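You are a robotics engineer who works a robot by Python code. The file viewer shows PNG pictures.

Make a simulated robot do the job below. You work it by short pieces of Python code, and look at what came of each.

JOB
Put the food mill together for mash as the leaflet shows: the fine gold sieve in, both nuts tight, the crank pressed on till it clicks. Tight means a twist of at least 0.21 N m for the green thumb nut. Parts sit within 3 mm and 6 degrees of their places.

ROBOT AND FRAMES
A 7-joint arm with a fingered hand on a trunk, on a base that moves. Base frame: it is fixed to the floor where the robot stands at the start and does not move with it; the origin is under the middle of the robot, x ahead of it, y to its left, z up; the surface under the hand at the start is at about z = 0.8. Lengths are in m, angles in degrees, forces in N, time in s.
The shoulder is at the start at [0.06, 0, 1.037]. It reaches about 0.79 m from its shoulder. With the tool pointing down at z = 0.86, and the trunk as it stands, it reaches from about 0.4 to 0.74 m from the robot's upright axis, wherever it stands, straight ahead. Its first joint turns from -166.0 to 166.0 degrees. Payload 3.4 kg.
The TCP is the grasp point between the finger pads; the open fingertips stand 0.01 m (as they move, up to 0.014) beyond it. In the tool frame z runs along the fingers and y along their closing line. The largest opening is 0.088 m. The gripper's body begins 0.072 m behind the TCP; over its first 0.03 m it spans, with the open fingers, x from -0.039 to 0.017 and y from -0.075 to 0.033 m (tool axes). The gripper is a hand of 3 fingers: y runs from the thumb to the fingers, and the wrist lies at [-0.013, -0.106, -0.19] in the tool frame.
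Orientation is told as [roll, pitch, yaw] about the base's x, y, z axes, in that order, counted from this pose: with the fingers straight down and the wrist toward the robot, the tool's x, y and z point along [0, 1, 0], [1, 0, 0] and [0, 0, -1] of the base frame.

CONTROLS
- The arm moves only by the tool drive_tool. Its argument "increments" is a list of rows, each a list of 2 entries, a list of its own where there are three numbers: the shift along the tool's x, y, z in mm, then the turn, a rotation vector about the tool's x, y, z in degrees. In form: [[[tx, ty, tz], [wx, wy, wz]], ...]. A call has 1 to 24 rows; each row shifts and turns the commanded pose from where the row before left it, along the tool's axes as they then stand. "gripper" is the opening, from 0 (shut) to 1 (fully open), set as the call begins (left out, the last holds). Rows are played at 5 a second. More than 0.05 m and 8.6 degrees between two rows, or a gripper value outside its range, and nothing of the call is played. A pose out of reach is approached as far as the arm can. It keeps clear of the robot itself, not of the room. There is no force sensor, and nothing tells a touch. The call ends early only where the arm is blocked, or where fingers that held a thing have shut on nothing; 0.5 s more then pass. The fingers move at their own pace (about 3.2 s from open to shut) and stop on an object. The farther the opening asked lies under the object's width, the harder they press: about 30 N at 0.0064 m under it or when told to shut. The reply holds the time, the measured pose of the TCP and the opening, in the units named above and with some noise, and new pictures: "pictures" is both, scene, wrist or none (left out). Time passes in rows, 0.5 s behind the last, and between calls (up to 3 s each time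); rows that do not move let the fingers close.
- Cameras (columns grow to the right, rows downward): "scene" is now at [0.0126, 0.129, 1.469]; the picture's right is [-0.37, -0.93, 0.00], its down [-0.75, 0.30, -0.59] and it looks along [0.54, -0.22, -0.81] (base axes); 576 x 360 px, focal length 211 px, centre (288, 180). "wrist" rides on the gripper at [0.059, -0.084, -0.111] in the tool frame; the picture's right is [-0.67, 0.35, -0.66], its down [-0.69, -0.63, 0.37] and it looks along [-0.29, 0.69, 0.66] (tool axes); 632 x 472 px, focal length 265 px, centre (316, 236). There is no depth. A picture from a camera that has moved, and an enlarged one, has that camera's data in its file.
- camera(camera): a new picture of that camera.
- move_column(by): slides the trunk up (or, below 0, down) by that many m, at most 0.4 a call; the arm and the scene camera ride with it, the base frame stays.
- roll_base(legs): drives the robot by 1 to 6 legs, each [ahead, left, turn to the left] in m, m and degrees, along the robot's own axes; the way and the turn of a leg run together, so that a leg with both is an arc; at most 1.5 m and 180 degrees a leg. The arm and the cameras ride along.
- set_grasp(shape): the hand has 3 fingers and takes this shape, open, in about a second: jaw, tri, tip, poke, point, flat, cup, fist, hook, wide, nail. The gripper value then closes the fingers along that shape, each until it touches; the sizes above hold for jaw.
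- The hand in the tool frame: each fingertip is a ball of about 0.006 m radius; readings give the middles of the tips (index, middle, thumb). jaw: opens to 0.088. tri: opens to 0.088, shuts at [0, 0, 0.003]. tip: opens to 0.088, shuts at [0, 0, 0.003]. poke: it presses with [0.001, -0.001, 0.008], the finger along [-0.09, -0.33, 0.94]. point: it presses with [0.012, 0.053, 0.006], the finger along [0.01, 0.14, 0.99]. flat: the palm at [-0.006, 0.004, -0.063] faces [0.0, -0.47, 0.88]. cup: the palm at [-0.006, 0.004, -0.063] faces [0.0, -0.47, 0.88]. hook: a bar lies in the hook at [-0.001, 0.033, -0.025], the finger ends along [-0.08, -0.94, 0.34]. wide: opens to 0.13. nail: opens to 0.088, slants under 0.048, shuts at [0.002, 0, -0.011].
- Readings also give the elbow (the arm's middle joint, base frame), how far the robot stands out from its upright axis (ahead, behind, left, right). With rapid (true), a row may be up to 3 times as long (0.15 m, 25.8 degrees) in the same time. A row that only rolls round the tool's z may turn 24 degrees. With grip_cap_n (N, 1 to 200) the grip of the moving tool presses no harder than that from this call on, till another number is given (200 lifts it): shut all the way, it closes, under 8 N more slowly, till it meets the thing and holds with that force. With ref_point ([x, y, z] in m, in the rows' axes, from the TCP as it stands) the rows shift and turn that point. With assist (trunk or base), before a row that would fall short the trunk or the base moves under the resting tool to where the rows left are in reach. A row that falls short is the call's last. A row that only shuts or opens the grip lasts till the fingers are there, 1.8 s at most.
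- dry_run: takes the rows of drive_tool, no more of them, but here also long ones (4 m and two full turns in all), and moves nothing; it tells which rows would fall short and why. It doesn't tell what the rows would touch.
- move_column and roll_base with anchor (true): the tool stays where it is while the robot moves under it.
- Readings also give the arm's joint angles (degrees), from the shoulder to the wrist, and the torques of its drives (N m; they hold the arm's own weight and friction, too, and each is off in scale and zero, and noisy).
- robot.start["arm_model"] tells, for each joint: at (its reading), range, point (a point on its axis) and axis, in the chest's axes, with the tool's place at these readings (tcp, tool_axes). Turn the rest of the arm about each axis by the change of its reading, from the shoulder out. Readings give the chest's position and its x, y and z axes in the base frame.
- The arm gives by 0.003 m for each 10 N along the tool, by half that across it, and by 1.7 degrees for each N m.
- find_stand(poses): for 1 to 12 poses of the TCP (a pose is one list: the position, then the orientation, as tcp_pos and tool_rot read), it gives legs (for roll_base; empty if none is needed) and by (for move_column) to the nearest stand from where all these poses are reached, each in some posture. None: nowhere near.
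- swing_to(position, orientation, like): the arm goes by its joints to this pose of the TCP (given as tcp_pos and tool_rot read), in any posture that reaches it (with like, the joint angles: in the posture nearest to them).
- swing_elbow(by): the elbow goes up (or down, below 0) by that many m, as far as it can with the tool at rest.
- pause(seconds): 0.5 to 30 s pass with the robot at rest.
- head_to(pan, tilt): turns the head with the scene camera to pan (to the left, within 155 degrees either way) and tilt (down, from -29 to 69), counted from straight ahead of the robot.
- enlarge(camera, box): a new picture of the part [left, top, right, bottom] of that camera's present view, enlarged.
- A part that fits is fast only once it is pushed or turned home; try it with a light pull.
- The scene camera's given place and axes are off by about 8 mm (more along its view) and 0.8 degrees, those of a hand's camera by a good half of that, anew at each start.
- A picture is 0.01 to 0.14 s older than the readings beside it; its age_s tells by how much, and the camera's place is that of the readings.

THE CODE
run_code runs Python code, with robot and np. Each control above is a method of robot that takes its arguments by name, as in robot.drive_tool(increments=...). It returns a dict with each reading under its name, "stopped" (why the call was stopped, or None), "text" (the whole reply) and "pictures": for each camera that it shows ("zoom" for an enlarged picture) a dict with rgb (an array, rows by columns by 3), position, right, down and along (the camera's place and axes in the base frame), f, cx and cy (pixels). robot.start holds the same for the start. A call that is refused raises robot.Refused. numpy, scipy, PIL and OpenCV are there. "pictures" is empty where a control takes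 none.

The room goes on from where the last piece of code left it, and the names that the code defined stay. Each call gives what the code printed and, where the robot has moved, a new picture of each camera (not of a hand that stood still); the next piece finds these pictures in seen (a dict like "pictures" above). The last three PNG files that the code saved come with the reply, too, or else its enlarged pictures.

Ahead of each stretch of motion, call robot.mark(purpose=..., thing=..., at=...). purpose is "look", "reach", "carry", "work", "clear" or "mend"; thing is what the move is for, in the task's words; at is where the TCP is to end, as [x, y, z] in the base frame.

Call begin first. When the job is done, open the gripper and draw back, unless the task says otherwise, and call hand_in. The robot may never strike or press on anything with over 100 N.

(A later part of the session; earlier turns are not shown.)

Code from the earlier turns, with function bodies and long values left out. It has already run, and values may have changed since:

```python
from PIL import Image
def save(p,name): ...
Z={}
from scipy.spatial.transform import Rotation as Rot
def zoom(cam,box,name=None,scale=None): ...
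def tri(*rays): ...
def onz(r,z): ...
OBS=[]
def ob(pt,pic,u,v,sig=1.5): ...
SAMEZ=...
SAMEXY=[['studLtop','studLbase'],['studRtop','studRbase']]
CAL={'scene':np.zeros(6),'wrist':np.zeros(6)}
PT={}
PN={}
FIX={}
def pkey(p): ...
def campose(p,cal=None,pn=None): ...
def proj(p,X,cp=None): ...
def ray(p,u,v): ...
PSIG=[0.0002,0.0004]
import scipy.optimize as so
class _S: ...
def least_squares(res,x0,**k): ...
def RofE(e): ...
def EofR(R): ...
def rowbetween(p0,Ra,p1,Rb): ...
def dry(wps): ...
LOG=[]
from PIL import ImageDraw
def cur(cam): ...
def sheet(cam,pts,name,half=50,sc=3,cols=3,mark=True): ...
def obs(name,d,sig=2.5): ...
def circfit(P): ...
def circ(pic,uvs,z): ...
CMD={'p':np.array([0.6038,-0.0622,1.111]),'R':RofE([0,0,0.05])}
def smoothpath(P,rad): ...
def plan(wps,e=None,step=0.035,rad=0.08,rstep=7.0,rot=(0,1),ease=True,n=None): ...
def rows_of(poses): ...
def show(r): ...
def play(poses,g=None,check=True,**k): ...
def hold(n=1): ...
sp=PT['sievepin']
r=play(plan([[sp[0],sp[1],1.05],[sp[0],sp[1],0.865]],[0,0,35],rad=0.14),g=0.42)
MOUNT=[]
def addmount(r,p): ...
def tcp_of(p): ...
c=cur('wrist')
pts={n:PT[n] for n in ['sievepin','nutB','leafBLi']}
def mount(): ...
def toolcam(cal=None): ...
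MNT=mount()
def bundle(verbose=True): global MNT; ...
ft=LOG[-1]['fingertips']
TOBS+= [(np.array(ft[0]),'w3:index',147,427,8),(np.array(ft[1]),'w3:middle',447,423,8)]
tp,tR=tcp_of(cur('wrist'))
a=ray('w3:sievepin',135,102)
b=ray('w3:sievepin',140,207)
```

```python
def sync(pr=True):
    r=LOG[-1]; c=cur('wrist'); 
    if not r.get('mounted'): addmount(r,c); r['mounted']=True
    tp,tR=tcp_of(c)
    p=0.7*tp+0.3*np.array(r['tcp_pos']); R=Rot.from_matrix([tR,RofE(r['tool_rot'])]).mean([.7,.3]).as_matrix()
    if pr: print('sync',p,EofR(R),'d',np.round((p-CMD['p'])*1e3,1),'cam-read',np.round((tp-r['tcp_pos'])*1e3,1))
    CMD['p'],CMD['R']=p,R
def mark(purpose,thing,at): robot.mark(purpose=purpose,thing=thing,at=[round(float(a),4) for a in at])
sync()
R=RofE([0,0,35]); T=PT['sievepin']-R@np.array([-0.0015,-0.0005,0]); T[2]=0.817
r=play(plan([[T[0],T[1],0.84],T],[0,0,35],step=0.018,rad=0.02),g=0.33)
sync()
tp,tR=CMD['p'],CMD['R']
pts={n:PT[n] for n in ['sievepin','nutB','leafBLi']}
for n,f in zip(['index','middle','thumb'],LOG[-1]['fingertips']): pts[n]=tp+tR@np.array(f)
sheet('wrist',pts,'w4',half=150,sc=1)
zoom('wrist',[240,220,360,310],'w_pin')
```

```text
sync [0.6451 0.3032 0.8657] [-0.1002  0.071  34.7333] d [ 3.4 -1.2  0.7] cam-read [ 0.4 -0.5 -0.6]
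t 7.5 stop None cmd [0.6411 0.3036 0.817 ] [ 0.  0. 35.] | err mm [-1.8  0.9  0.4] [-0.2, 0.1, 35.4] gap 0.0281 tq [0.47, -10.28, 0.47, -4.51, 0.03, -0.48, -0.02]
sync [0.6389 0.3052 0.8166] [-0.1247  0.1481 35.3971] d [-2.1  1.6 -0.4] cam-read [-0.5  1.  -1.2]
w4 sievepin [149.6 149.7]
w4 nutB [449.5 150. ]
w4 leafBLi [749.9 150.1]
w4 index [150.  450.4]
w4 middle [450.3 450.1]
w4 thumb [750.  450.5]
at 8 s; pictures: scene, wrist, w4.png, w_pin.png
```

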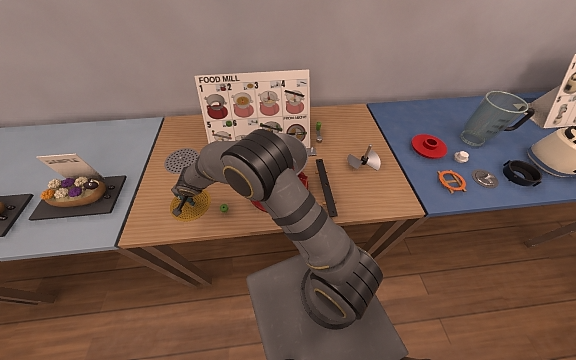

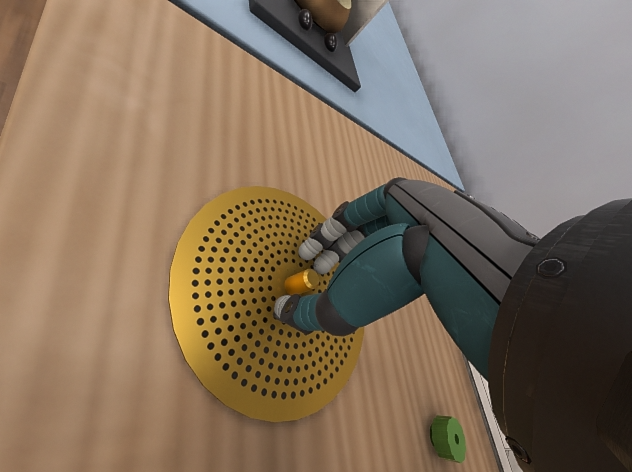

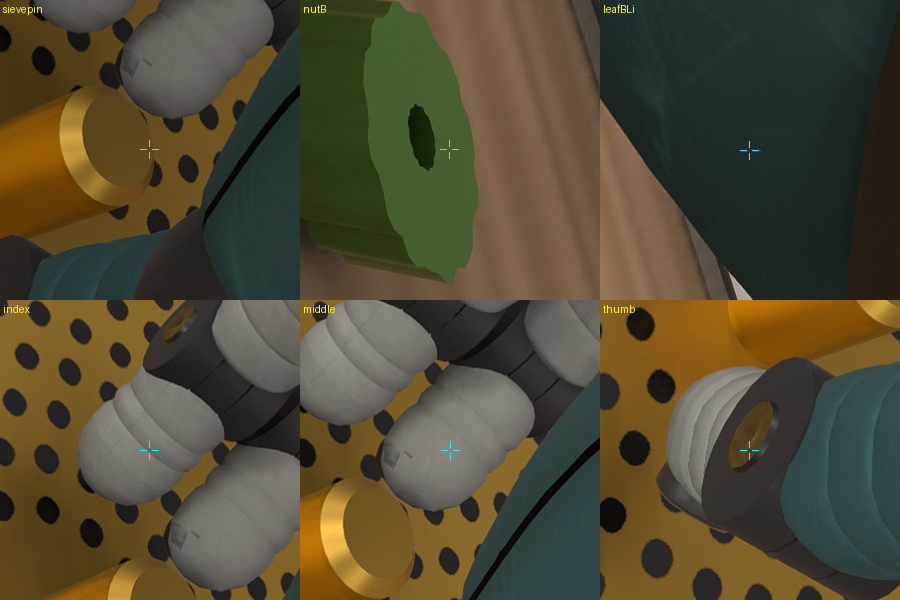

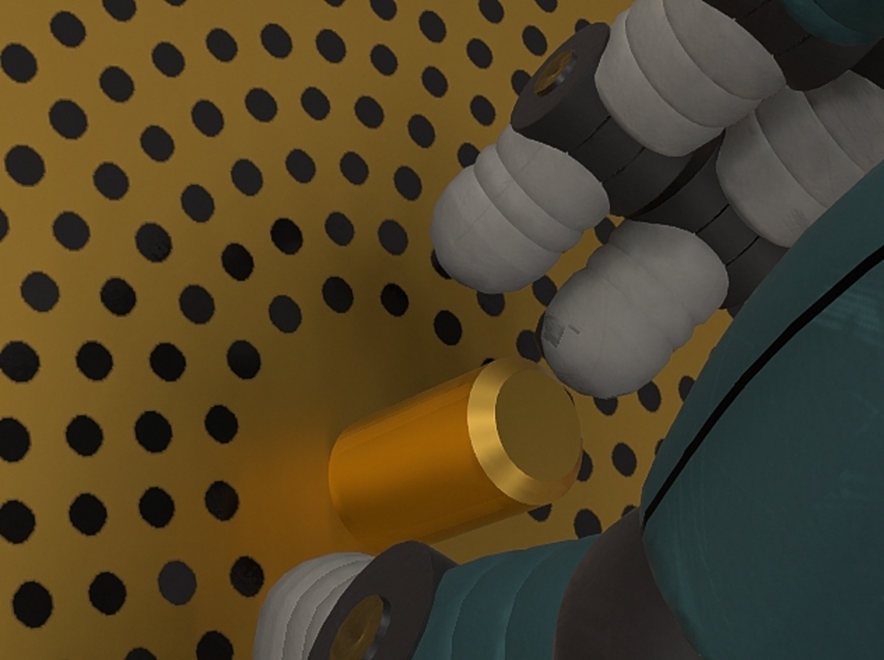

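```python
c=cur('wrist'); print({a:b for a,b in c.items() if a!='rgb'}); print({a:b for a,b in Z['w_pin'].items() if a!='rgb'}); print({a:b for a,b in Z['w4:nutB'].items() if a not in('rgb','raw')})
tp,tR=tcp_of(c); print(tp,EofR(tR))
pts={n:PT[n] for n in ['sievepin','nutB']}
for n,f in zip(['index'],LOG[-1]['fingertips']): pts[n]=tp+tR@np.array(f)
sheet('wrist',pts,'w5',half=150,sc=1)
print(LOG[-1]['text'])
AM=robot.start['arm_model']
def fk(q,r=None):
    r=r or LOG[-1]; R=np.eye(3);t=np.zeros(3); ax=[];pt=[]
    for a0,a,P,A in zip(AM['at'],q,AM['point'],AM['axis']):
        P=np.array(P);A=np.array(A)/np.linalg.norm(A); ax.append(R@A);pt.append(R@P+t)
        Rj=Rot.from_rotvec(A*np.radians(a-a0)).as_matrix(); t=t+R@(P-Rj@P); R=R@Rj
    C=np.array(r['chest axes']).T; c0=np.array(r['chest position'])
    return C@(R@AM['tcp']+t)+c0, C@R@np.array(AM['tool_axes']).T, np.array(ax)@C.T, np.array(pt)@C.T+c0
for r in LOG:
    f=fk(r['joint angles'],r); print(f[0],EofR(f[1]),r['tcp_pos'],r['tool_rot'])
```

```text
{'position': array([0.5365, 0.3053, 0.9273]), 'right': array([ 0.6721, -0.3431,  0.6562]), 'down': array([-0.117 , -0.9243, -0.3634]), 'along': array([ 0.7311,  0.1675, -0.6613]), 'f': 264.9, 'cx': 316.0, 'cy': 236.0, 'age_s': 0.023, 'cam': 'wrist', 'sc': 1}
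{'position': array([0.5365, 0.3053, 0.9273]), 'right': array([ 0.6721, -0.3431,  0.6562]), 'down': array([-0.117 , -0.9243, -0.3634]), 'along': array([ 0.7311,  0.1675, -0.6613]), 'f': 1389.2, 'cx': 399.9, 'cy': 83.9, 'age_s': 0.023, 'sc': 1.4, 'cam': 'wrist'}
{'position': array([0.5365, 0.3053, 0.9273]), 'right': array([ 0.6721, -0.3431,  0.6562]), 'down': array([-0.117 , -0.9243, -0.3634]), 'along': array([ 0.7311,  0.1675, -0.6613]), 'f': 1594.4, 'cx': -425.79999999999995, 'cy': -1085.5, 'age_s': 0.023, 'sc': 1, 'cam': 'wrist'}
[0.6388 0.3055 0.8162] [-0.0924  0.1687 35.3959]
w5 sievepin [149.6 149.7]
w5 nutB [449.5 150. ]
w5 index [749.8 150. ]
time: 7.5
tcp_pos: [0.6393, 0.3045, 0.8174]
tool_rot: [-0.2, 0.1, 35.4]
finger_gap: 0.0281
shape: jaw
fingertips: [[0.0048, 0.0199, 0.0023], [-0.0093, 0.0214, 0.0031], [0.0004, -0.0218, 0.0019]]
joint angles: [-27.5, 41.2, 8.3, 96.1, -30.4, 7.0, 25.7]
joint torques: [0.47, -10.28, 0.47, -4.51, 0.03, -0.48, -0.02]
elbow: [0.374, 0.0871, 1.2081]
joints allow a turn about the tool's z of: [110.0, -90.0]
trunk travel left (down, up): [-0.51, 0.08]
robot x, y, heading: [0.1446, -0.0075, -0.1]
stands out: [0.549, 0.268, 0.351, 0.247]
chest position: [0.1414, -0.0091, 1.0371]
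chest axes: [[1.0, 0.0, 0.0001], [0.0, 1.0, -0.001], [-0.0001, 0.001, 1.0]]
head pan, tilt: [-22.0, 54.2]
[ 0.6055 -0.0629  1.1118] [-0.0404  0.0117  0.0433] [0.6042, -0.0613, 1.1104] [0.0, 0.0, 0.1]
[0.6451 0.3042 0.8665] [-0.0673 -0.0068 34.769 ] [0.6448, 0.3036, 0.8661] [-0.1, 0.1, 34.7]
[0.6395 0.3044 0.8176] [-0.0904  0.1577 35.2467] [0.6393, 0.3045, 0.8174] [-0.2, 0.1, 35.4]
at 8 s; pictures: w5.png
```

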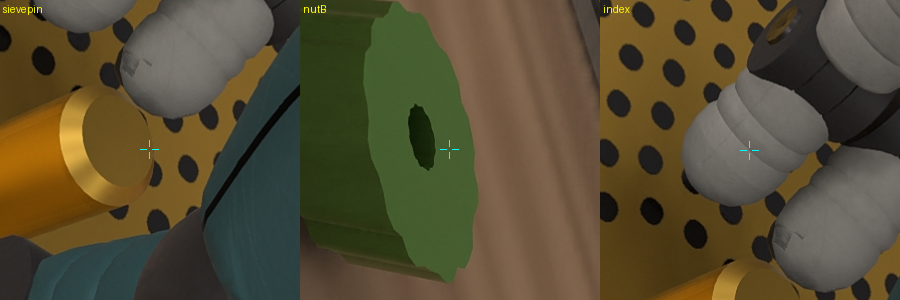

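```python
def rawtcp(p):
    t,Rm=mount(); Rc=Rot.from_matrix(np.array([p['right'],p['down'],p['along']]).T).as_matrix(); R=Rc@Rm.T; return p['position']-R@t,R
STATES=[]
def fuse(r,p):
    if 'fused' in r: return r['fused']
    if not r.get('mounted'): addmount(r,p); r['mounted']=True
    a,Ra=rawtcp(p); b,Rb=np.array(r['tcp_pos']),RofE(r['tool_rot']); f,Rf=fk(r['joint angles'],r)[:2]
    m=(a+b)/2; STATES.append((np.array(r['joint angles']),np.array(r['chest position']),m-f))
    w=np.array([np.exp(-np.sum((s[0]-r['joint angles'])**2)/(2*25**2))*(1 if np.allclose(s[1],r['chest position']) else 0) for s in STATES])
    bias=(w@np.array([s[2] for s in STATES]))/(w.sum()+0.1)
    r['fused']=(0.75*(f+bias)+0.25*m,Rot.from_matrix([Ra,Rb,Rf]).mean([.4,.4,.2]).as_matrix()); r['trio']=(a,b,f)
    return r['fused']
def fixpic(p,r=None):
    if p['cam']!='wrist' or p.get('fixed'): return p
    P,R=fuse(r or LOG[-1],p); t,Rm=MNT0; Rc=R@Rm
    p['position']=P+R@t; p['right'],p['down'],p['along']=Rc.T; p['fixed']=True; return p
MNT0=mount()
def mount(): return MNT0
ST=dict(robot.start); ST['mounted']=True; LOG[0]['mounted']=True
rs=[ST]+LOG
for it in range(2):
  for k,p in Z.items():
    if p['cam']=='wrist' and not p.get('fixed'):
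        a,_=rawtcp(p); r=min(rs,key=lambda r:np.linalg.norm(a-r['tcp_pos'])); fixpic(p,r)
_zoom=zoom
def zoom(cam,box,name=None,scale=None): return fixpic(_zoom(cam,box,name,scale))
def cur(cam):
    p=robot.camera(camera=cam)['pictures'][cam]; p['cam']=cam; p['sc']=1; return fixpic(p)
def sync(pr=True):
    p,R=tcp_of(cur('wrist'))
    if pr: print('sync',p,np.round(EofR(R),2),'d',np.round((p-CMD['p'])*1e3,1),'trio',[np.round((x-p)*1e3,1).tolist() for x in LOG[-1]['trio']])
    CMD['p'],CMD['R']=p,R
PN.clear(); PSIG[:]=[0.0006,0.0008]
obs('w4',{'sievepin':(116,142),'nutB':(422,137)},1.2)
ft=LOG[-1]['fingertips']
TOBS+= [(np.array(ft[0]),'w4:index',131,453,8),(np.array(ft[1]),'w4:middle',438,456,8)]
bundle(['sievepin','studLtop','studRtop','shafttop','nutA'])
sync(); print('pin in tool',CMD['R'].T@(PT['sievepin']-CMD['p']))
for k,v in PN.items(): print(k[:4],v*1e3)
```

```text
cost 14.0 95
{'scene': array([-0.0024, -0.0005,  0.0158,  0.0041, -0.0056, -0.0023]), 'wrist': array([ 0.0021,  0.0032, -0.0034, -0.0028,  0.0027, -0.0013])} [0.0018 0.0018 0.0023 0.0025 0.0024 0.0021 0.0005 0.0006 0.003  0.0025
 0.0021 0.002 ]
nutA [0.5746 0.1954 0.8145] [0.0024 0.0007 0.0028]
shafttop [ 0.5806 -0.3778  0.8974] [0.0033 0.0038 0.0046]
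sievepin [0.644  0.303  0.8198] [0.0027 0.0007 0.0028]
studLtop [0.6281 0.0994 0.9932] [0.0025 0.0008 0.0026]
studRtop [ 0.567  -0.1207  0.9931] [0.0023 0.0012 0.0026]
sync [0.6395 0.3043 0.8175] [-0.13  0.13 35.34] d [ 0.5 -0.9  1. ] trio [[-0.7, 1.2, -1.3], [-0.2, 0.2, -0.1], [0.1, 0.1, 0.1]]
pin in tool [-0.0037  0.0029 -0.0023]
('scene', np.float64(0.0126), np.float64(0.129), np.float64(1.469)) [ 0.0505 -0.0058 -0.1566  0.0205  0.0265 -0.1974]
('scene', np.float64(0.155), np.float64(0.1187), np.float64(1.469)) [-0.0933  0.029  -0.0182 -0.0246 -0.052   0.2993]
('scene', np.float64(0.1551), np.float64(0.1195), np.float64(1.4689)) [ 0.0086 -0.0297  0.2244  0.0358 -0.0177 -0.1182]
('wrist', np.float64(0.3781), np.float64(0.006), np.float64(1.2223)) [-0.2747 -0.2728 -0.3128  0.2466 -0.2616  0.1045]
('wrist', np.float64(0.5201), np.float64(-0.0029), np.float64(1.2221)) [ 0.3975  0.2135  0.3786 -0.3753  0.411  -0.2407]
('wrist', np.float64(0.5368), np.float64(0.3043), np.float64(0.9279)) [ 0.6147 -0.1297 -0.2589 -0.1721  0.1859  0.3609]
('wrist', np.float64(0.5426), np.float64(0.3042), np.float64(0.9768)) [-0.7941  0.1281  0.1543  0.2834 -0.2903 -0.2565]
at 8 s; pictures: none, as the robot has not moved
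```

```python
def circle(c,rad,R=np.eye(3),n=72):
    a=np.linspace(0,2*np.pi,n+1); return np.array(c)+(np.c_[np.cos(a),np.sin(a),0*a]*rad)@R.T
def overlay(pic,curves,name,tool=False,balls=(),crop=None,up=1):
    p=Z[pic] if isinstance(pic,str) else pic; s=p['sc']; im=Image.fromarray(p['rgb'].astype(np.uint8)); im=im.resize((int(im.width*s),int(im.height*s)),Image.LANCZOS); d=ImageDraw.Draw(im)
    cp=toolcam() if tool else campose(p); cols=[(0,255,255),(255,0,255),(255,255,0),(0,255,0),(255,80,80)]
    for i,C in enumerate(curves):
        for u,v in proj(p,np.atleast_2d(C),cp): d.ellipse([u-.8,v-.8,u+.8,v+.8],fill=cols[i%5])
    for X,rad in balls:
        n=np.array(X)-cp[0]; n/=np.linalg.norm(n); a=np.cross(n,[1,0,0]); a/=np.linalg.norm(a)
        for u,v in proj(p,circle(X,rad,np.array([a,np.cross(n,a),n]).T,36),cp): d.ellipse([u-.8,v-.8,u+.8,v+.8],fill=(255,0,0))
    if crop: im=im.crop(crop); im=im.resize((im.width*up,im.height*up),Image.LANCZOS)
    im.save(name+'.png')
overlay('w_bar',[],'a',True,[(ST['fingertips'][2],0.006)],crop=(370,240,630,460),up=3)
sp=PT['sievepin']
overlay('w_pin',[circle(sp-[0,0,h],0.006) for h in (0.0013,0.018,0.02)],'b',False,[(CMD['p']+CMD['R']@np.array(f),0.006) for f in LOG[-1]['fingertips']])
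zoom('wrist',[150,170,390,430],'w_disc')
overlay('w_disc',[circle(sp-[0,0,h],0.07) for h in (0.018,0.02)],'w_disc')
```

```text
at 8 s; pictures: a.png, b.png, w_disc.png
```

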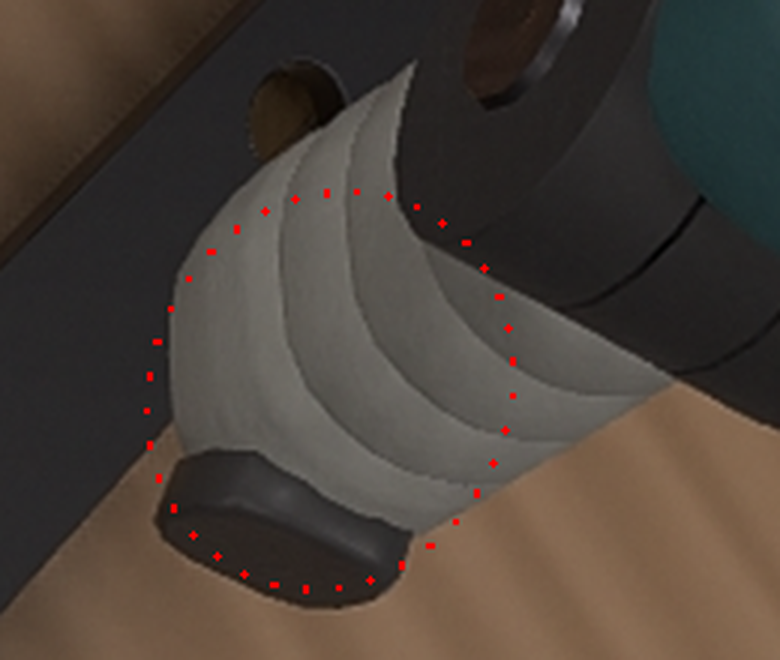

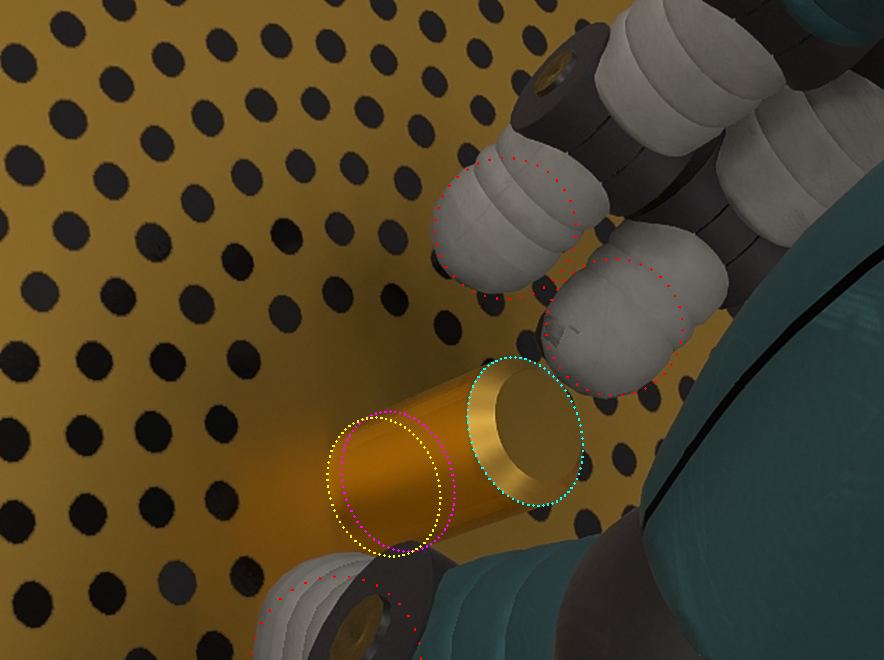

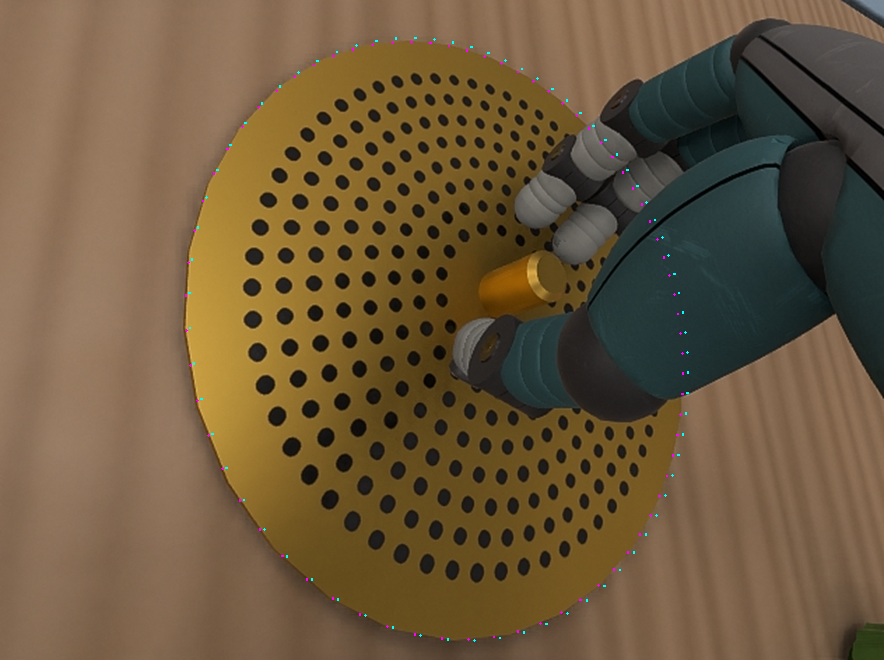

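```python
T=CMD['p']+CMD['R']@np.array([-0.001,0.0018,0.0025])
r=play([(T,CMD['R'])]*4,g=0.0,grip_cap_n=18)
print(r['fingertips']); sync()
zoom('wrist',[240,220,360,310],'w_pin2')
overlay('w_pin2',[circle(sp-[0,0,h],0.006) for h in (0.0013,0.02)],'w_pin2',False,[(CMD['p']+CMD['R']@np.array(f),0.006) for f in LOG[-1]['fingertips']])
```

```text
t 9.0 stop None cmd [0.6415 0.3045 0.815 ] [-0.13  0.13 35.34] | err mm [ 0.1  1.1 -1. ] [-0.2, 0.1, 35.4] gap 0.0033 tq [-0.15, -10.74, 0.27, -4.29, -0.01, -0.52, 0.05]
[[0.0051, 0.0035, 0.0055], [-0.0084, 0.0073, 0.0032], [0.0004, -0.0121, 0.0016]]
sync [0.6422 0.3059 0.8139] [-0.17  0.11 35.38] d [ 0.7  1.4 -1.1] trio [[0.6, 0.4, -0.2], [-0.6, -0.3, 0.1], [-0.5, -0.3, 1.0]]
at 9 s; pictures: scene, wrist, w_pin2.png
```

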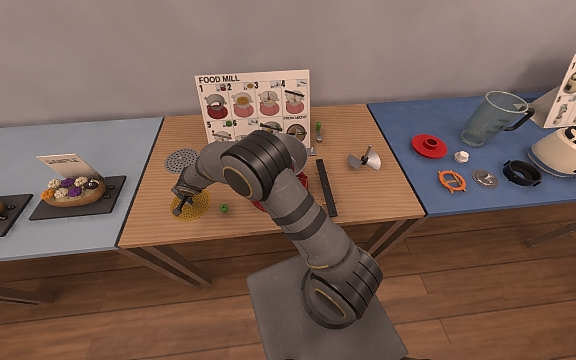

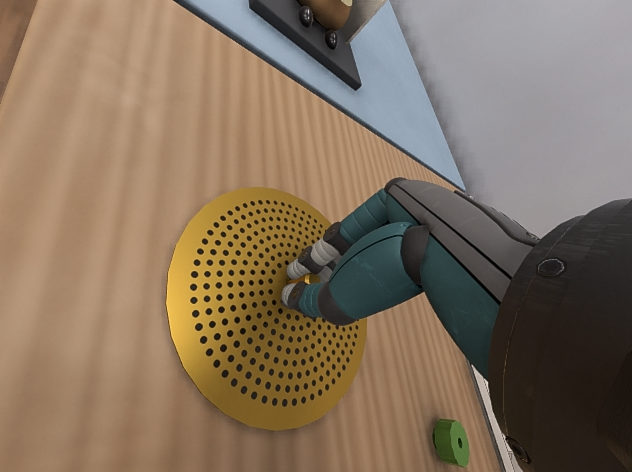

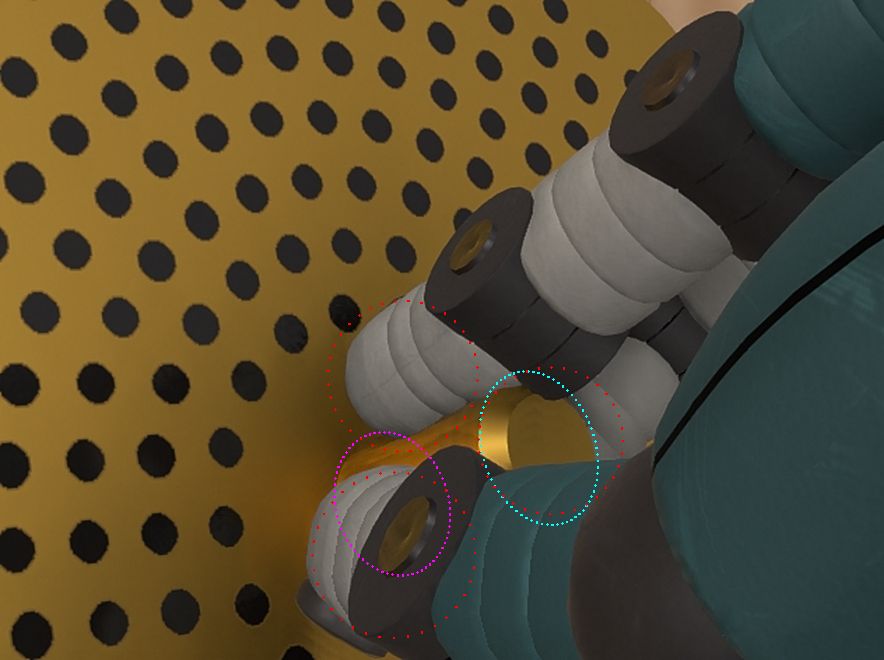

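```python
zoom('wrist',[150,170,390,440],'w_disc0')
BC=(PT['studLtop']+PT['studRtop'])/2; print(BC)
mark('carry','fine gold sieve',[BC[0],BC[1],0.918])
p=CMD['p']
r=play(plan([[p[0],p[1],1.05],[BC[0]+0.001,BC[1]+0.003,1.05],[BC[0]+0.001,BC[1]+0.003,1.0]],[0,0,0],rad=0.08,step=0.032,rot=(0.1,0.9)))
print(r['fingertips']); sync()
zoom('wrist',[150,170,390,440],'w_disc1')
sheet('wrist',['studLtop','studRtop','nutB','greypin','leafBLi','barfar','crankhub','barmid','shafttop'],'w6',half=75,sc=2)
sheet('scene',['studLtop','studRtop','nutB','greypin','barnear','barfar'],'s6')
```

```text
[ 0.5975 -0.0106  0.9931]
t 11.0 stop stopped in row 7: the held thing left the tool; the commanded pose is now the measured one cmd [ 0.5985 -0.0076  1.    ] [-0.  0. -0.] | err mm [ 42.  310.7  -7.1] [0.2, 0.1, 25.2] gap 0.0 tq [0.35, -9.73, 0.7, -5.57, 0.01, -0.31, -0.03]
time: 11.0
tcp_pos: [0.6405, 0.3031, 0.9929]
tool_rot: [0.2, 0.1, 25.2]
finger_gap: 0.0
shape: jaw
fingertips: [[0.0064, 0.0021, 0.0025], [-0.0103, 0.0016, 0.0034], [-0.0012, -0.0058, 0.0014]]
joint angles: [-23.5, 23.0, 15.9, 89.3, -23.0, 33.8, 26.3]
joint torques: [0.35, -9.73, 0.7, -5.57, 0.01, -0.31, -0.03]
elbow: [0.3188, 0.0515, 1.2638]
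joints allow a turn about the tool's z of: [90.0, -90.0]
trunk travel left (down, up): [-0.51, 0.08]
robot x, y, heading: [0.1446, -0.0075, -0.1]
stands out: [0.539, 0.268, 0.344, 0.247]
chest position: [0.1413, -0.0091, 1.0371]
chest axes: [[1.0, 0.0, 0.0003], [0.0, 1.0, -0.001], [-0.0003, 0.001, 1.0]]
head pan, tilt: [-22.0, 54.2]
stopped in row 7: the held thing left the tool; the commanded pose is now the measured one
Traceback (most recent call last):
  File "code24", line 6, in <module>
    r=play(plan([[p[0],p[1],1.05],[BC[0]+0.001,BC[1]+0.003,1.05],[BC[0]+0.001,BC[1]+0.003,1.0]],[0,0,0],rad=0.08,step=0.032,rot=(0.1,0.9)))
  File "code16", line 38, in play
    if r['stopped'] or 'short' in r['text']: print(r['text']); raise RuntimeError('stopped')
                                                               ^^^^^^^^^^^^^^^^^^^^^^^^^^^^^
RuntimeError: stopped
at 11 s; pictures: scene, wrist, w_disc0.png
```

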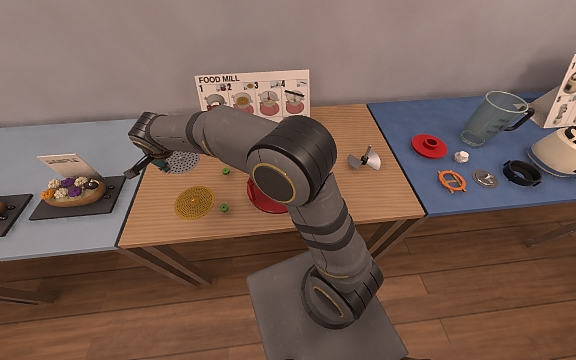

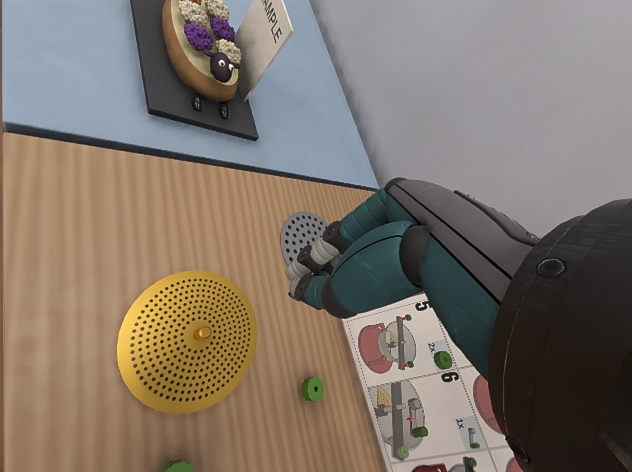

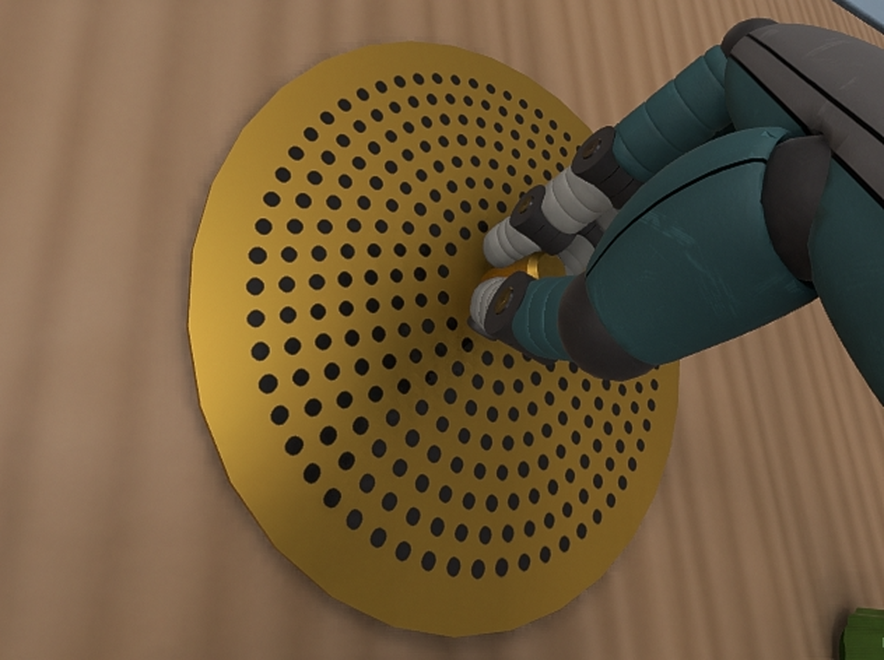

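```python
sync()
c=cur('wrist'); PT['sievepin2']=onz(ray(c,205,331),PT['sievepin'][2]); print(PT['sievepin2'])
sheet('wrist',['sievepin2','nutB','leafBLi','nutA'],'w6',half=75,sc=2)
sheet('scene',['sievepin2','nutA','nutB','greypin','crankhub','shafttop'],'s6')
zoom('wrist',[250,220,370,330],'w_shut')
overlay('w_shut',[],'w_shut',True,[(np.array(f),0.006) for f in LOG[-1]['fingertips']])
```

```text
sync [0.6403 0.3021 0.9925] [ 0.16  0.15 25.22] d [ 41.8 309.7  -7.5] trio [[-0.2, -1.0, -0.4], [0.2, 1.0, 0.4], [0.3, -0.2, -0.1]]
[0.6444 0.2901 0.8198]
w6 sievepin2 [149.5 149.5]
w6 nutB [449.7 151.5]
w6 leafBLi [750.3 149.8]
s6 sievepin2 [150.2 150.2]
s6 nutA [452.1 151.1]
s6 nutB [752.1 149.6]
s6 greypin [151.6 449.8]
s6 crankhub [450.8 451.5]
s6 shafttop [749.6 451.7]
at 11 s; pictures: w6.png, s6.png, w_shut.png
```

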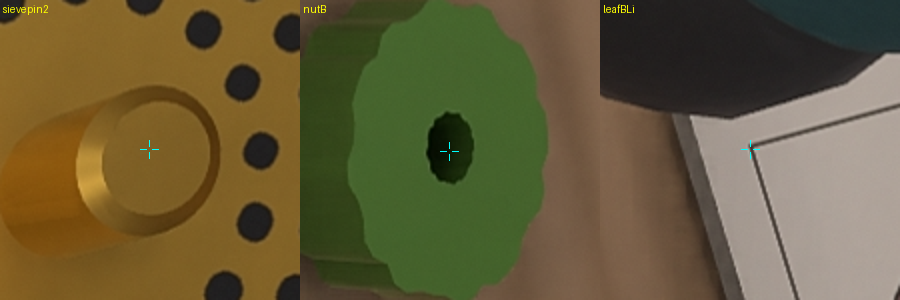

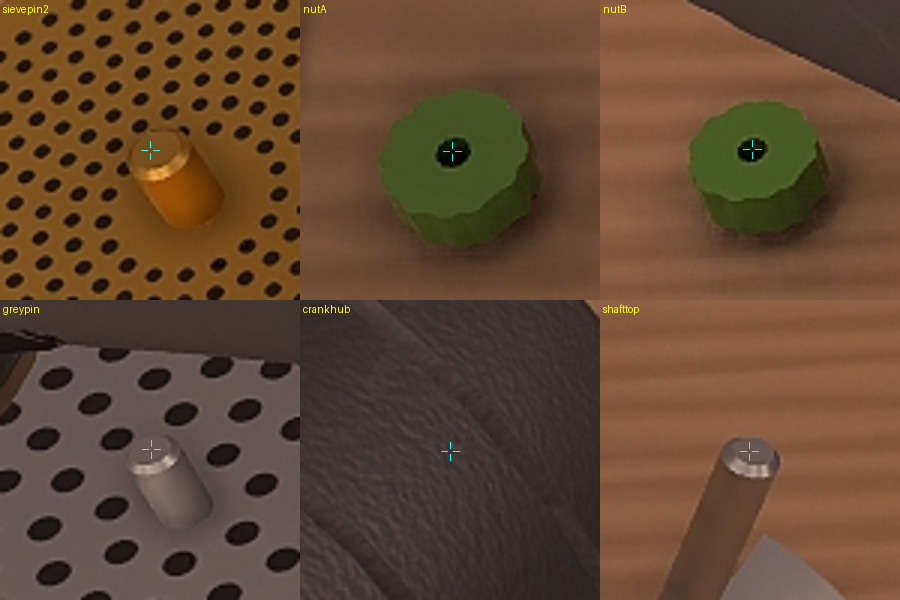

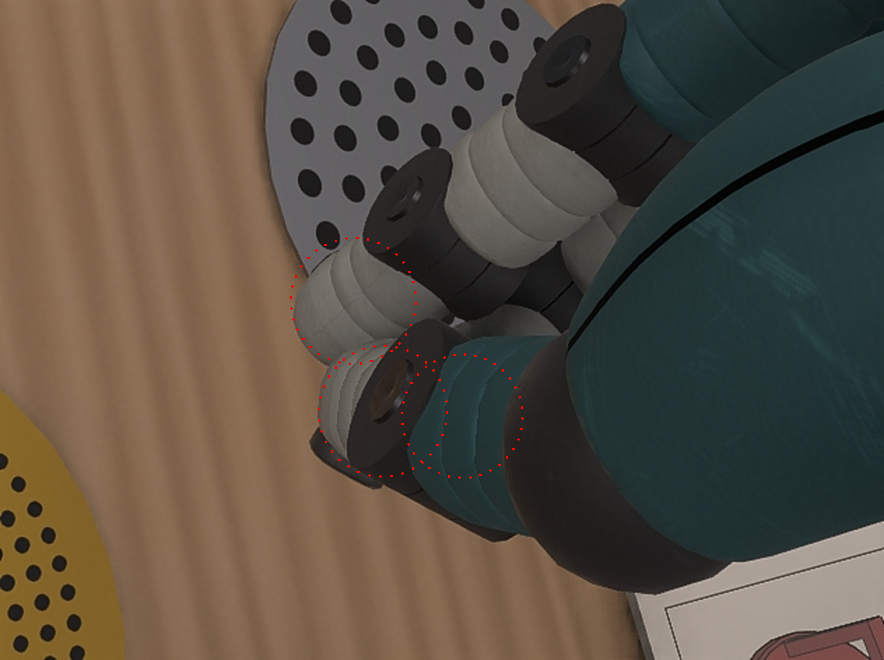

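```python
obs('w6',{'sievepin2':(156,158),'nutB':(450,148),'leafBLi':(751,147)},2)
obs('s6',{'sievepin2':(160,151),'nutA':(453,152),'nutB':(752,150),'greypin':(153,450),'shafttop':(751,451)},2.5)
SAMEZ[2].append('sievepin2')
bundle(['sievepin','sievepin2','studLtop','studRtop'])
sync()
R=RofE([0,0,25]); T=PT['sievepin2']-R@np.array([-0.001,-0.0005,0]); T[2]=0.8155
mark('mend','fine gold sieve',T)
r=play(plan([[T[0],T[1],0.88],[T[0],T[1],0.838]],[0,0,25],step=0.03,rad=0.04),g=0.34)
sync()
sheet('wrist',['sievepin2','nutB'],'w7',half=150,sc=1)
```

```text
cost 14.8 109
{'scene': array([-0.0026, -0.0009,  0.0157,  0.0034, -0.0055, -0.0018]), 'wrist': array([ 0.0021,  0.0032, -0.0031, -0.0034,  0.0024, -0.001 ])} [0.0017 0.0017 0.0022 0.0024 0.0023 0.0018 0.0005 0.0006 0.0028 0.0023
 0.0019 0.0017]
sievepin [0.6444 0.3031 0.8194] [0.0024 0.0006 0.0026]
sievepin2 [0.6446 0.289  0.8193] [0.0024 0.0006 0.0026]
studLtop [0.6283 0.0994 0.9929] [0.0023 0.0008 0.0024]
studRtop [ 0.5672 -0.1208  0.9929] [0.0021 0.0011 0.0024]
sync [0.6402 0.3019 0.9925] [ 0.15  0.15 25.22] d [-0.1 -0.2 -0. ] trio [[-0.1, -0.8, -0.3], [0.3, 1.2, 0.4], [0.4, -0.0, -0.1]]
t 13.2 stop None cmd [0.6447 0.2901 0.838 ] [ 0.  0. 25.] | err mm [-0.4  0.5  1.5] [0.2, 0.1, 25.2] gap 0.0295 tq [-0.2, -10.08, -0.28, -4.41, -0.07, -0.43, 0.05]
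sync [0.6445 0.2899 0.8393] [ 0.12  0.15 25.22] d [-0.2 -0.2  1.3] trio [[0.1, -0.5, -0.5], [-0.2, 0.7, 0.2], [0.3, -0.1, 0.9]]
w7 sievepin2 [150. 150.]
w7 nutB [449.8 149.8]
at 13 s; pictures: scene, wrist, w7.png
```

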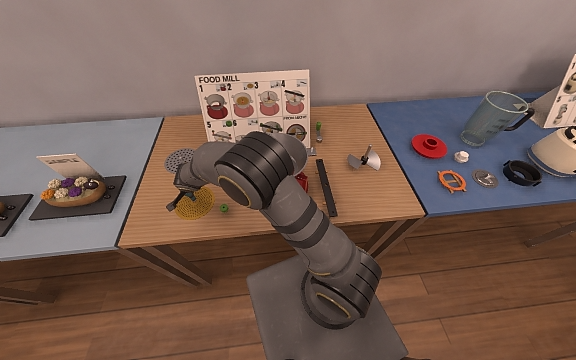

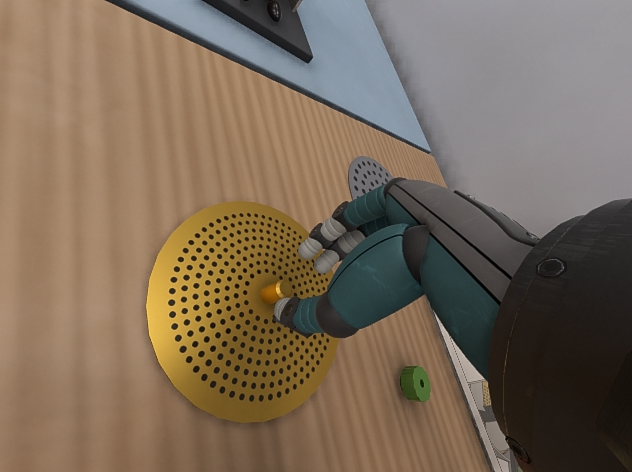

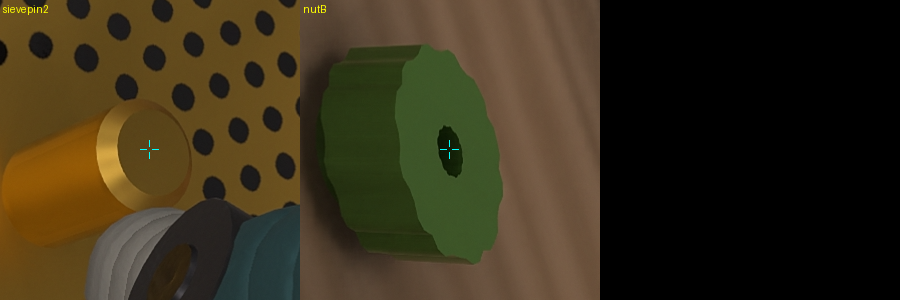

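```python
obs('w7',{'sievepin2':(153,152),'nutB':(450,152)},1.2)
FIX['sievepin']=(np.array([0.644,0.303,0.822]),np.array([1,1,0.002]))
bundle(['sievepin2','studLtop','studRtop']); sync()
R=CMD['R']; T=PT['sievepin2']-R@np.array([-0.0008,-0.001,0]); T[2]=0.8155
r=play(plan([T],None,step=0.012))
sync(); print(r['fingertips'])
sheet('wrist',['sievepin2','nutB'],'w8',half=150,sc=1)
```

```text
cost 15.4 116
{'scene': array([-0.0029, -0.0007,  0.0146,  0.0036, -0.005 , -0.0022]), 'wrist': array([ 0.0021,  0.003 , -0.0048, -0.0034,  0.0029, -0.0017])} [0.0016 0.0017 0.0017 0.0023 0.0022 0.0018 0.0005 0.0006 0.0019 0.0022
 0.0018 0.0016]
sievepin2 [0.6432 0.2889 0.8211] [0.0016 0.0005 0.0016]
studLtop [0.627  0.0997 0.9944] [0.0016 0.0007 0.0016]
studRtop [ 0.566  -0.1202  0.9944] [0.0015 0.0009 0.0016]
sync [0.6444 0.29   0.8394] [ 0.11  0.15 25.23] d [-0.1  0.2  0.1] trio [[0.2, -0.7, -0.7], [-0.1, 0.6, 0.1], [0.4, -0.2, 0.8]]
t 14.1 stop None cmd [0.6438 0.29   0.8155] [ 0.11  0.15 25.23] | err mm [-1.7 -0.9 -0.6] [0.2, 0.1, 25.2] gap 0.0295 tq [-0.21, -10.34, -0.51, -4.17, 0.02, -0.42, 0.07]
sync [0.6427 0.2901 0.8145] [ 0.08  0.17 25.25] d [-1.1  0.1 -1. ] trio [[0.1, 0.5, -0.3], [-0.6, -1.0, 0.4], [0.1, 0.3, 0.7]]
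[[0.0049, 0.0209, 0.0039], [-0.0088, 0.0216, 0.0027], [-0.0002, -0.0218, 0.002]]
w8 sievepin2 [149.5 150.5]
w8 nutB [450. 150.]
at 14 s; pictures: scene, wrist, w8.png
```

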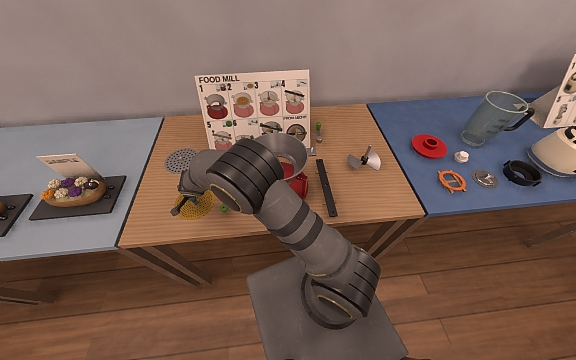

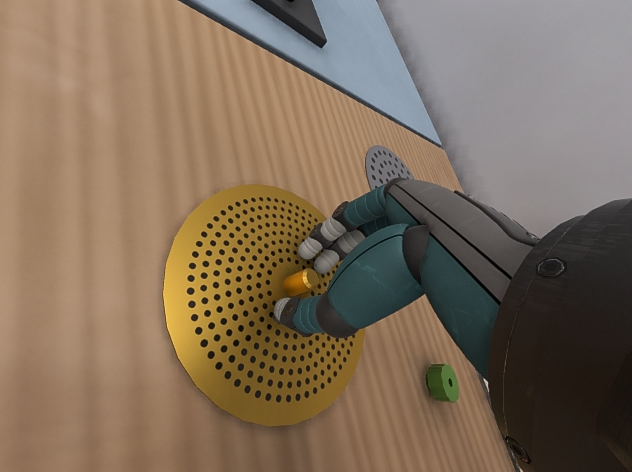

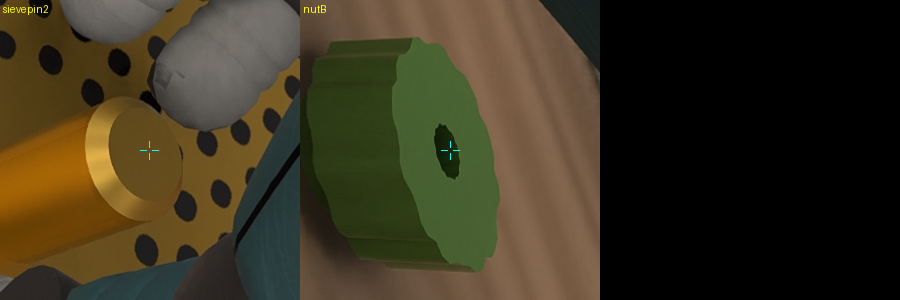

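```python
obs('w8',{'sievepin2':(143,154),'nutB':(447,152)},1.2)
bundle(['sievepin2']); sync()
pt=CMD['R'].T@(PT['sievepin2']-CMD['p']); print('pin in tool',pt)
assert abs(pt[0]+0.001)<0.001
r=play(hold(1),g=0.0,grip_cap_n=7)
print(r['fingertips']); sync()
zoom('wrist',[240,220,360,310],'w_pin2'); sp=PT['sievepin2']
overlay('w_pin2',[circle(sp-[0,0,h],0.006) for h in (0.0013,0.02)],'w_pin2',False,[(CMD['p']+CMD['R']@np.array(f),0.006) for f in LOG[-1]['fingertips']])
```

```text
cost 15.9 120
{'scene': array([-0.003 , -0.0008,  0.0145,  0.0034, -0.0048, -0.0022]), 'wrist': array([ 0.0021,  0.0029, -0.0048, -0.0038,  0.0027, -0.0017])} [0.0016 0.0017 0.0017 0.0023 0.0021 0.0018 0.0005 0.0006 0.0018 0.0022
 0.0018 0.0015]
sievepin2 [0.6432 0.2889 0.8208] [0.0015 0.0005 0.0015]
sync [0.643  0.2901 0.8147] [ 0.08  0.16 25.24] d [ 0.4 -0.   0.3] trio [[-0.2, 0.5, -0.5], [-0.9, -1.0, 0.2], [-0.3, 0.3, 0.5]]
pin in tool [-0.0012 -0.0004 -0.0061]
t 16.2 stop None cmd [0.643  0.2901 0.8147] [ 0.08  0.16 25.24] | err mm [-1.1 -1.1 -0. ] [0.2, 0.2, 25.2] gap 0.0054 tq [0.37, -10.88, -0.33, -4.41, 0.0, -0.35, 0.0]
[[0.0049, 0.0064, 0.0036], [-0.0086, 0.0044, 0.0022], [-0.0004, -0.0124, 0.0019]]
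sync [0.6423 0.2898 0.8144] [ 0.06  0.21 25.23] d [-0.7 -0.3 -0.3] trio [[0.3, 0.8, -0.4], [-0.4, -0.8, 0.3], [0.9, -0.1, 0.8]]
at 16 s; pictures: scene, wrist, w_pin2.png
```

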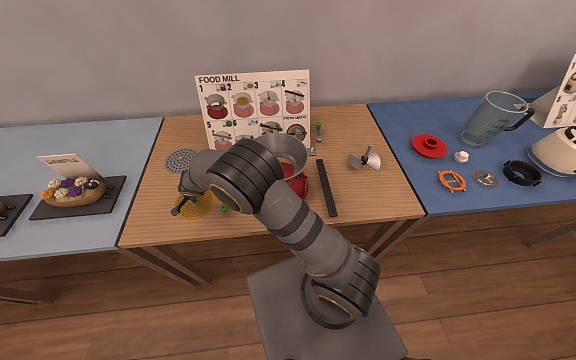

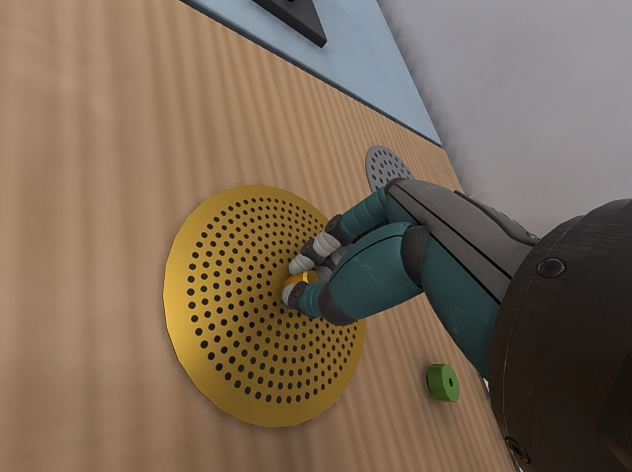

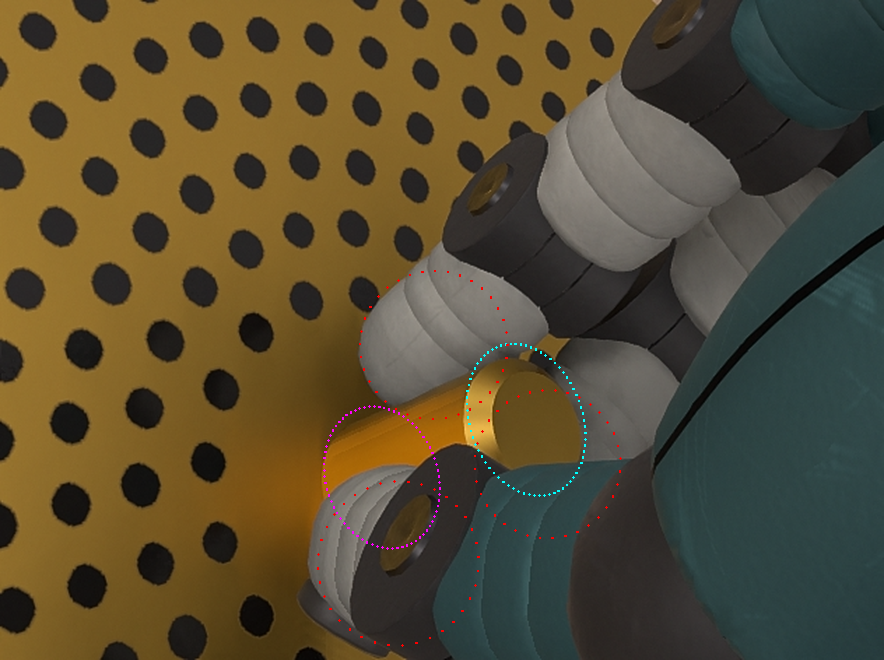

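```python
import cv2
def edgepts(p,maskf,n=300):
    rgb=p['rgb'].astype(float); m=maskf(rgb).astype(np.uint8)
    cs,_=cv2.findContours(m,cv2.RETR_EXTERNAL,cv2.CHAIN_APPROX_NONE); c=max(cs,key=cv2.contourArea)[:,0,:].astype(float)
    H,W=m.shape; c=c[(c[:,0]>1)&(c[:,0]<W-2)&(c[:,1]>1)&(c[:,1]<H-2)]
    return (c+.5)*p['sc']-.5
def gold(rgb):
    rgb=cv2.GaussianBlur(rgb,(0,0),0.8); return (rgb[...,2]<0.56*rgb[...,1])&(rgb[...,0]>rgb[...,1])
def discfit(pic,x0,rad=None,z=None):
    p=Z[pic]; uv=edgepts(p,gold); o,R=toolcam(); s=p['sc']
    D=np.c_[((uv[:,0]+.5)/s-p['cx'])/p['f'],((uv[:,1]+.5)/s-p['cy'])/p['f'],np.ones(len(uv))]@R.T
    def un(x):
        c=x[:3].copy(); rr=rad
        if rad is None: rr=c[2]; c[2]=z
        return c,np.array([x[3],x[4],1]),rr
    def res(x):
        c,n,rr=un(x); X=o+D*(((c-o)@n)/(D@n))[:,None]; return np.linalg.norm(X-c,axis=1)-rr
    x=np.array(x0,float)
    for fs in (0.002,0.0006,0.0003): x=so.least_squares(res,x,loss='cauchy',f_scale=fs,x_scale=0.01).x
    c,n,rr=un(x); print('disc centre',c,'tilt deg',np.degrees(n[:2]),'rad',rr,'inl',np.mean(np.abs(res(x))<0.0006))
    return c,n/np.linalg.norm(n),rr
zoom('wrist',[150,170,390,440],'w_disc0')
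c0,n0,RAD=discfit('w_disc0',[0,0,0.07,0,0],z=0.0137)
BC=(PT['studLtop']+PT['studRtop'])/2
mark('carry','fine gold sieve',[BC[0],BC[1],0.918])
p=CMD['p']
r=play([(p+[0,0,h],CMD['R']) for h in (0.004,0.012,0.022,0.034)]); print(r['fingertips']); sync()
zoom('wrist',[150,170,390,440],'w_disc1')
c1,n1,_=discfit('w_disc1',[0,0,0.014,0,0],RAD)
```

```text
disc centre [-0.0015 -0.0009  0.0137] tilt deg [-0.1356  0.2757] rad 0.06982510669606852 inl 0.6719538572458543
t 17.7 stop None cmd [0.6423 0.2898 0.8484] [ 0.06  0.21 25.23] | err mm [ 1.3  0.  -0.4] [0.0, 0.2, 25.3] gap 0.0049 tq [0.61, -11.39, 0.2, -4.98, 0.04, -0.38, -0.03]
[[0.0046, 0.0042, 0.0029], [-0.01, 0.0058, 0.0029], [-0.0006, -0.0113, 0.002]]
sync [0.6434 0.2898 0.8477] [ 0.05  0.2  25.26] d [ 1.1  0.  -0.7] trio [[-0.4, 0.0, 0.2], [0.2, -0.0, 0.3], [0.1, 0.1, 0.5]]
disc centre [-0.0021 -0.0008  0.014 ] tilt deg [ 0.4628 -2.6563] rad 0.06982510669606852 inl 0.6799410029498525
at 18 s; pictures: scene, wrist, w_disc0.png, w_disc1.png
```

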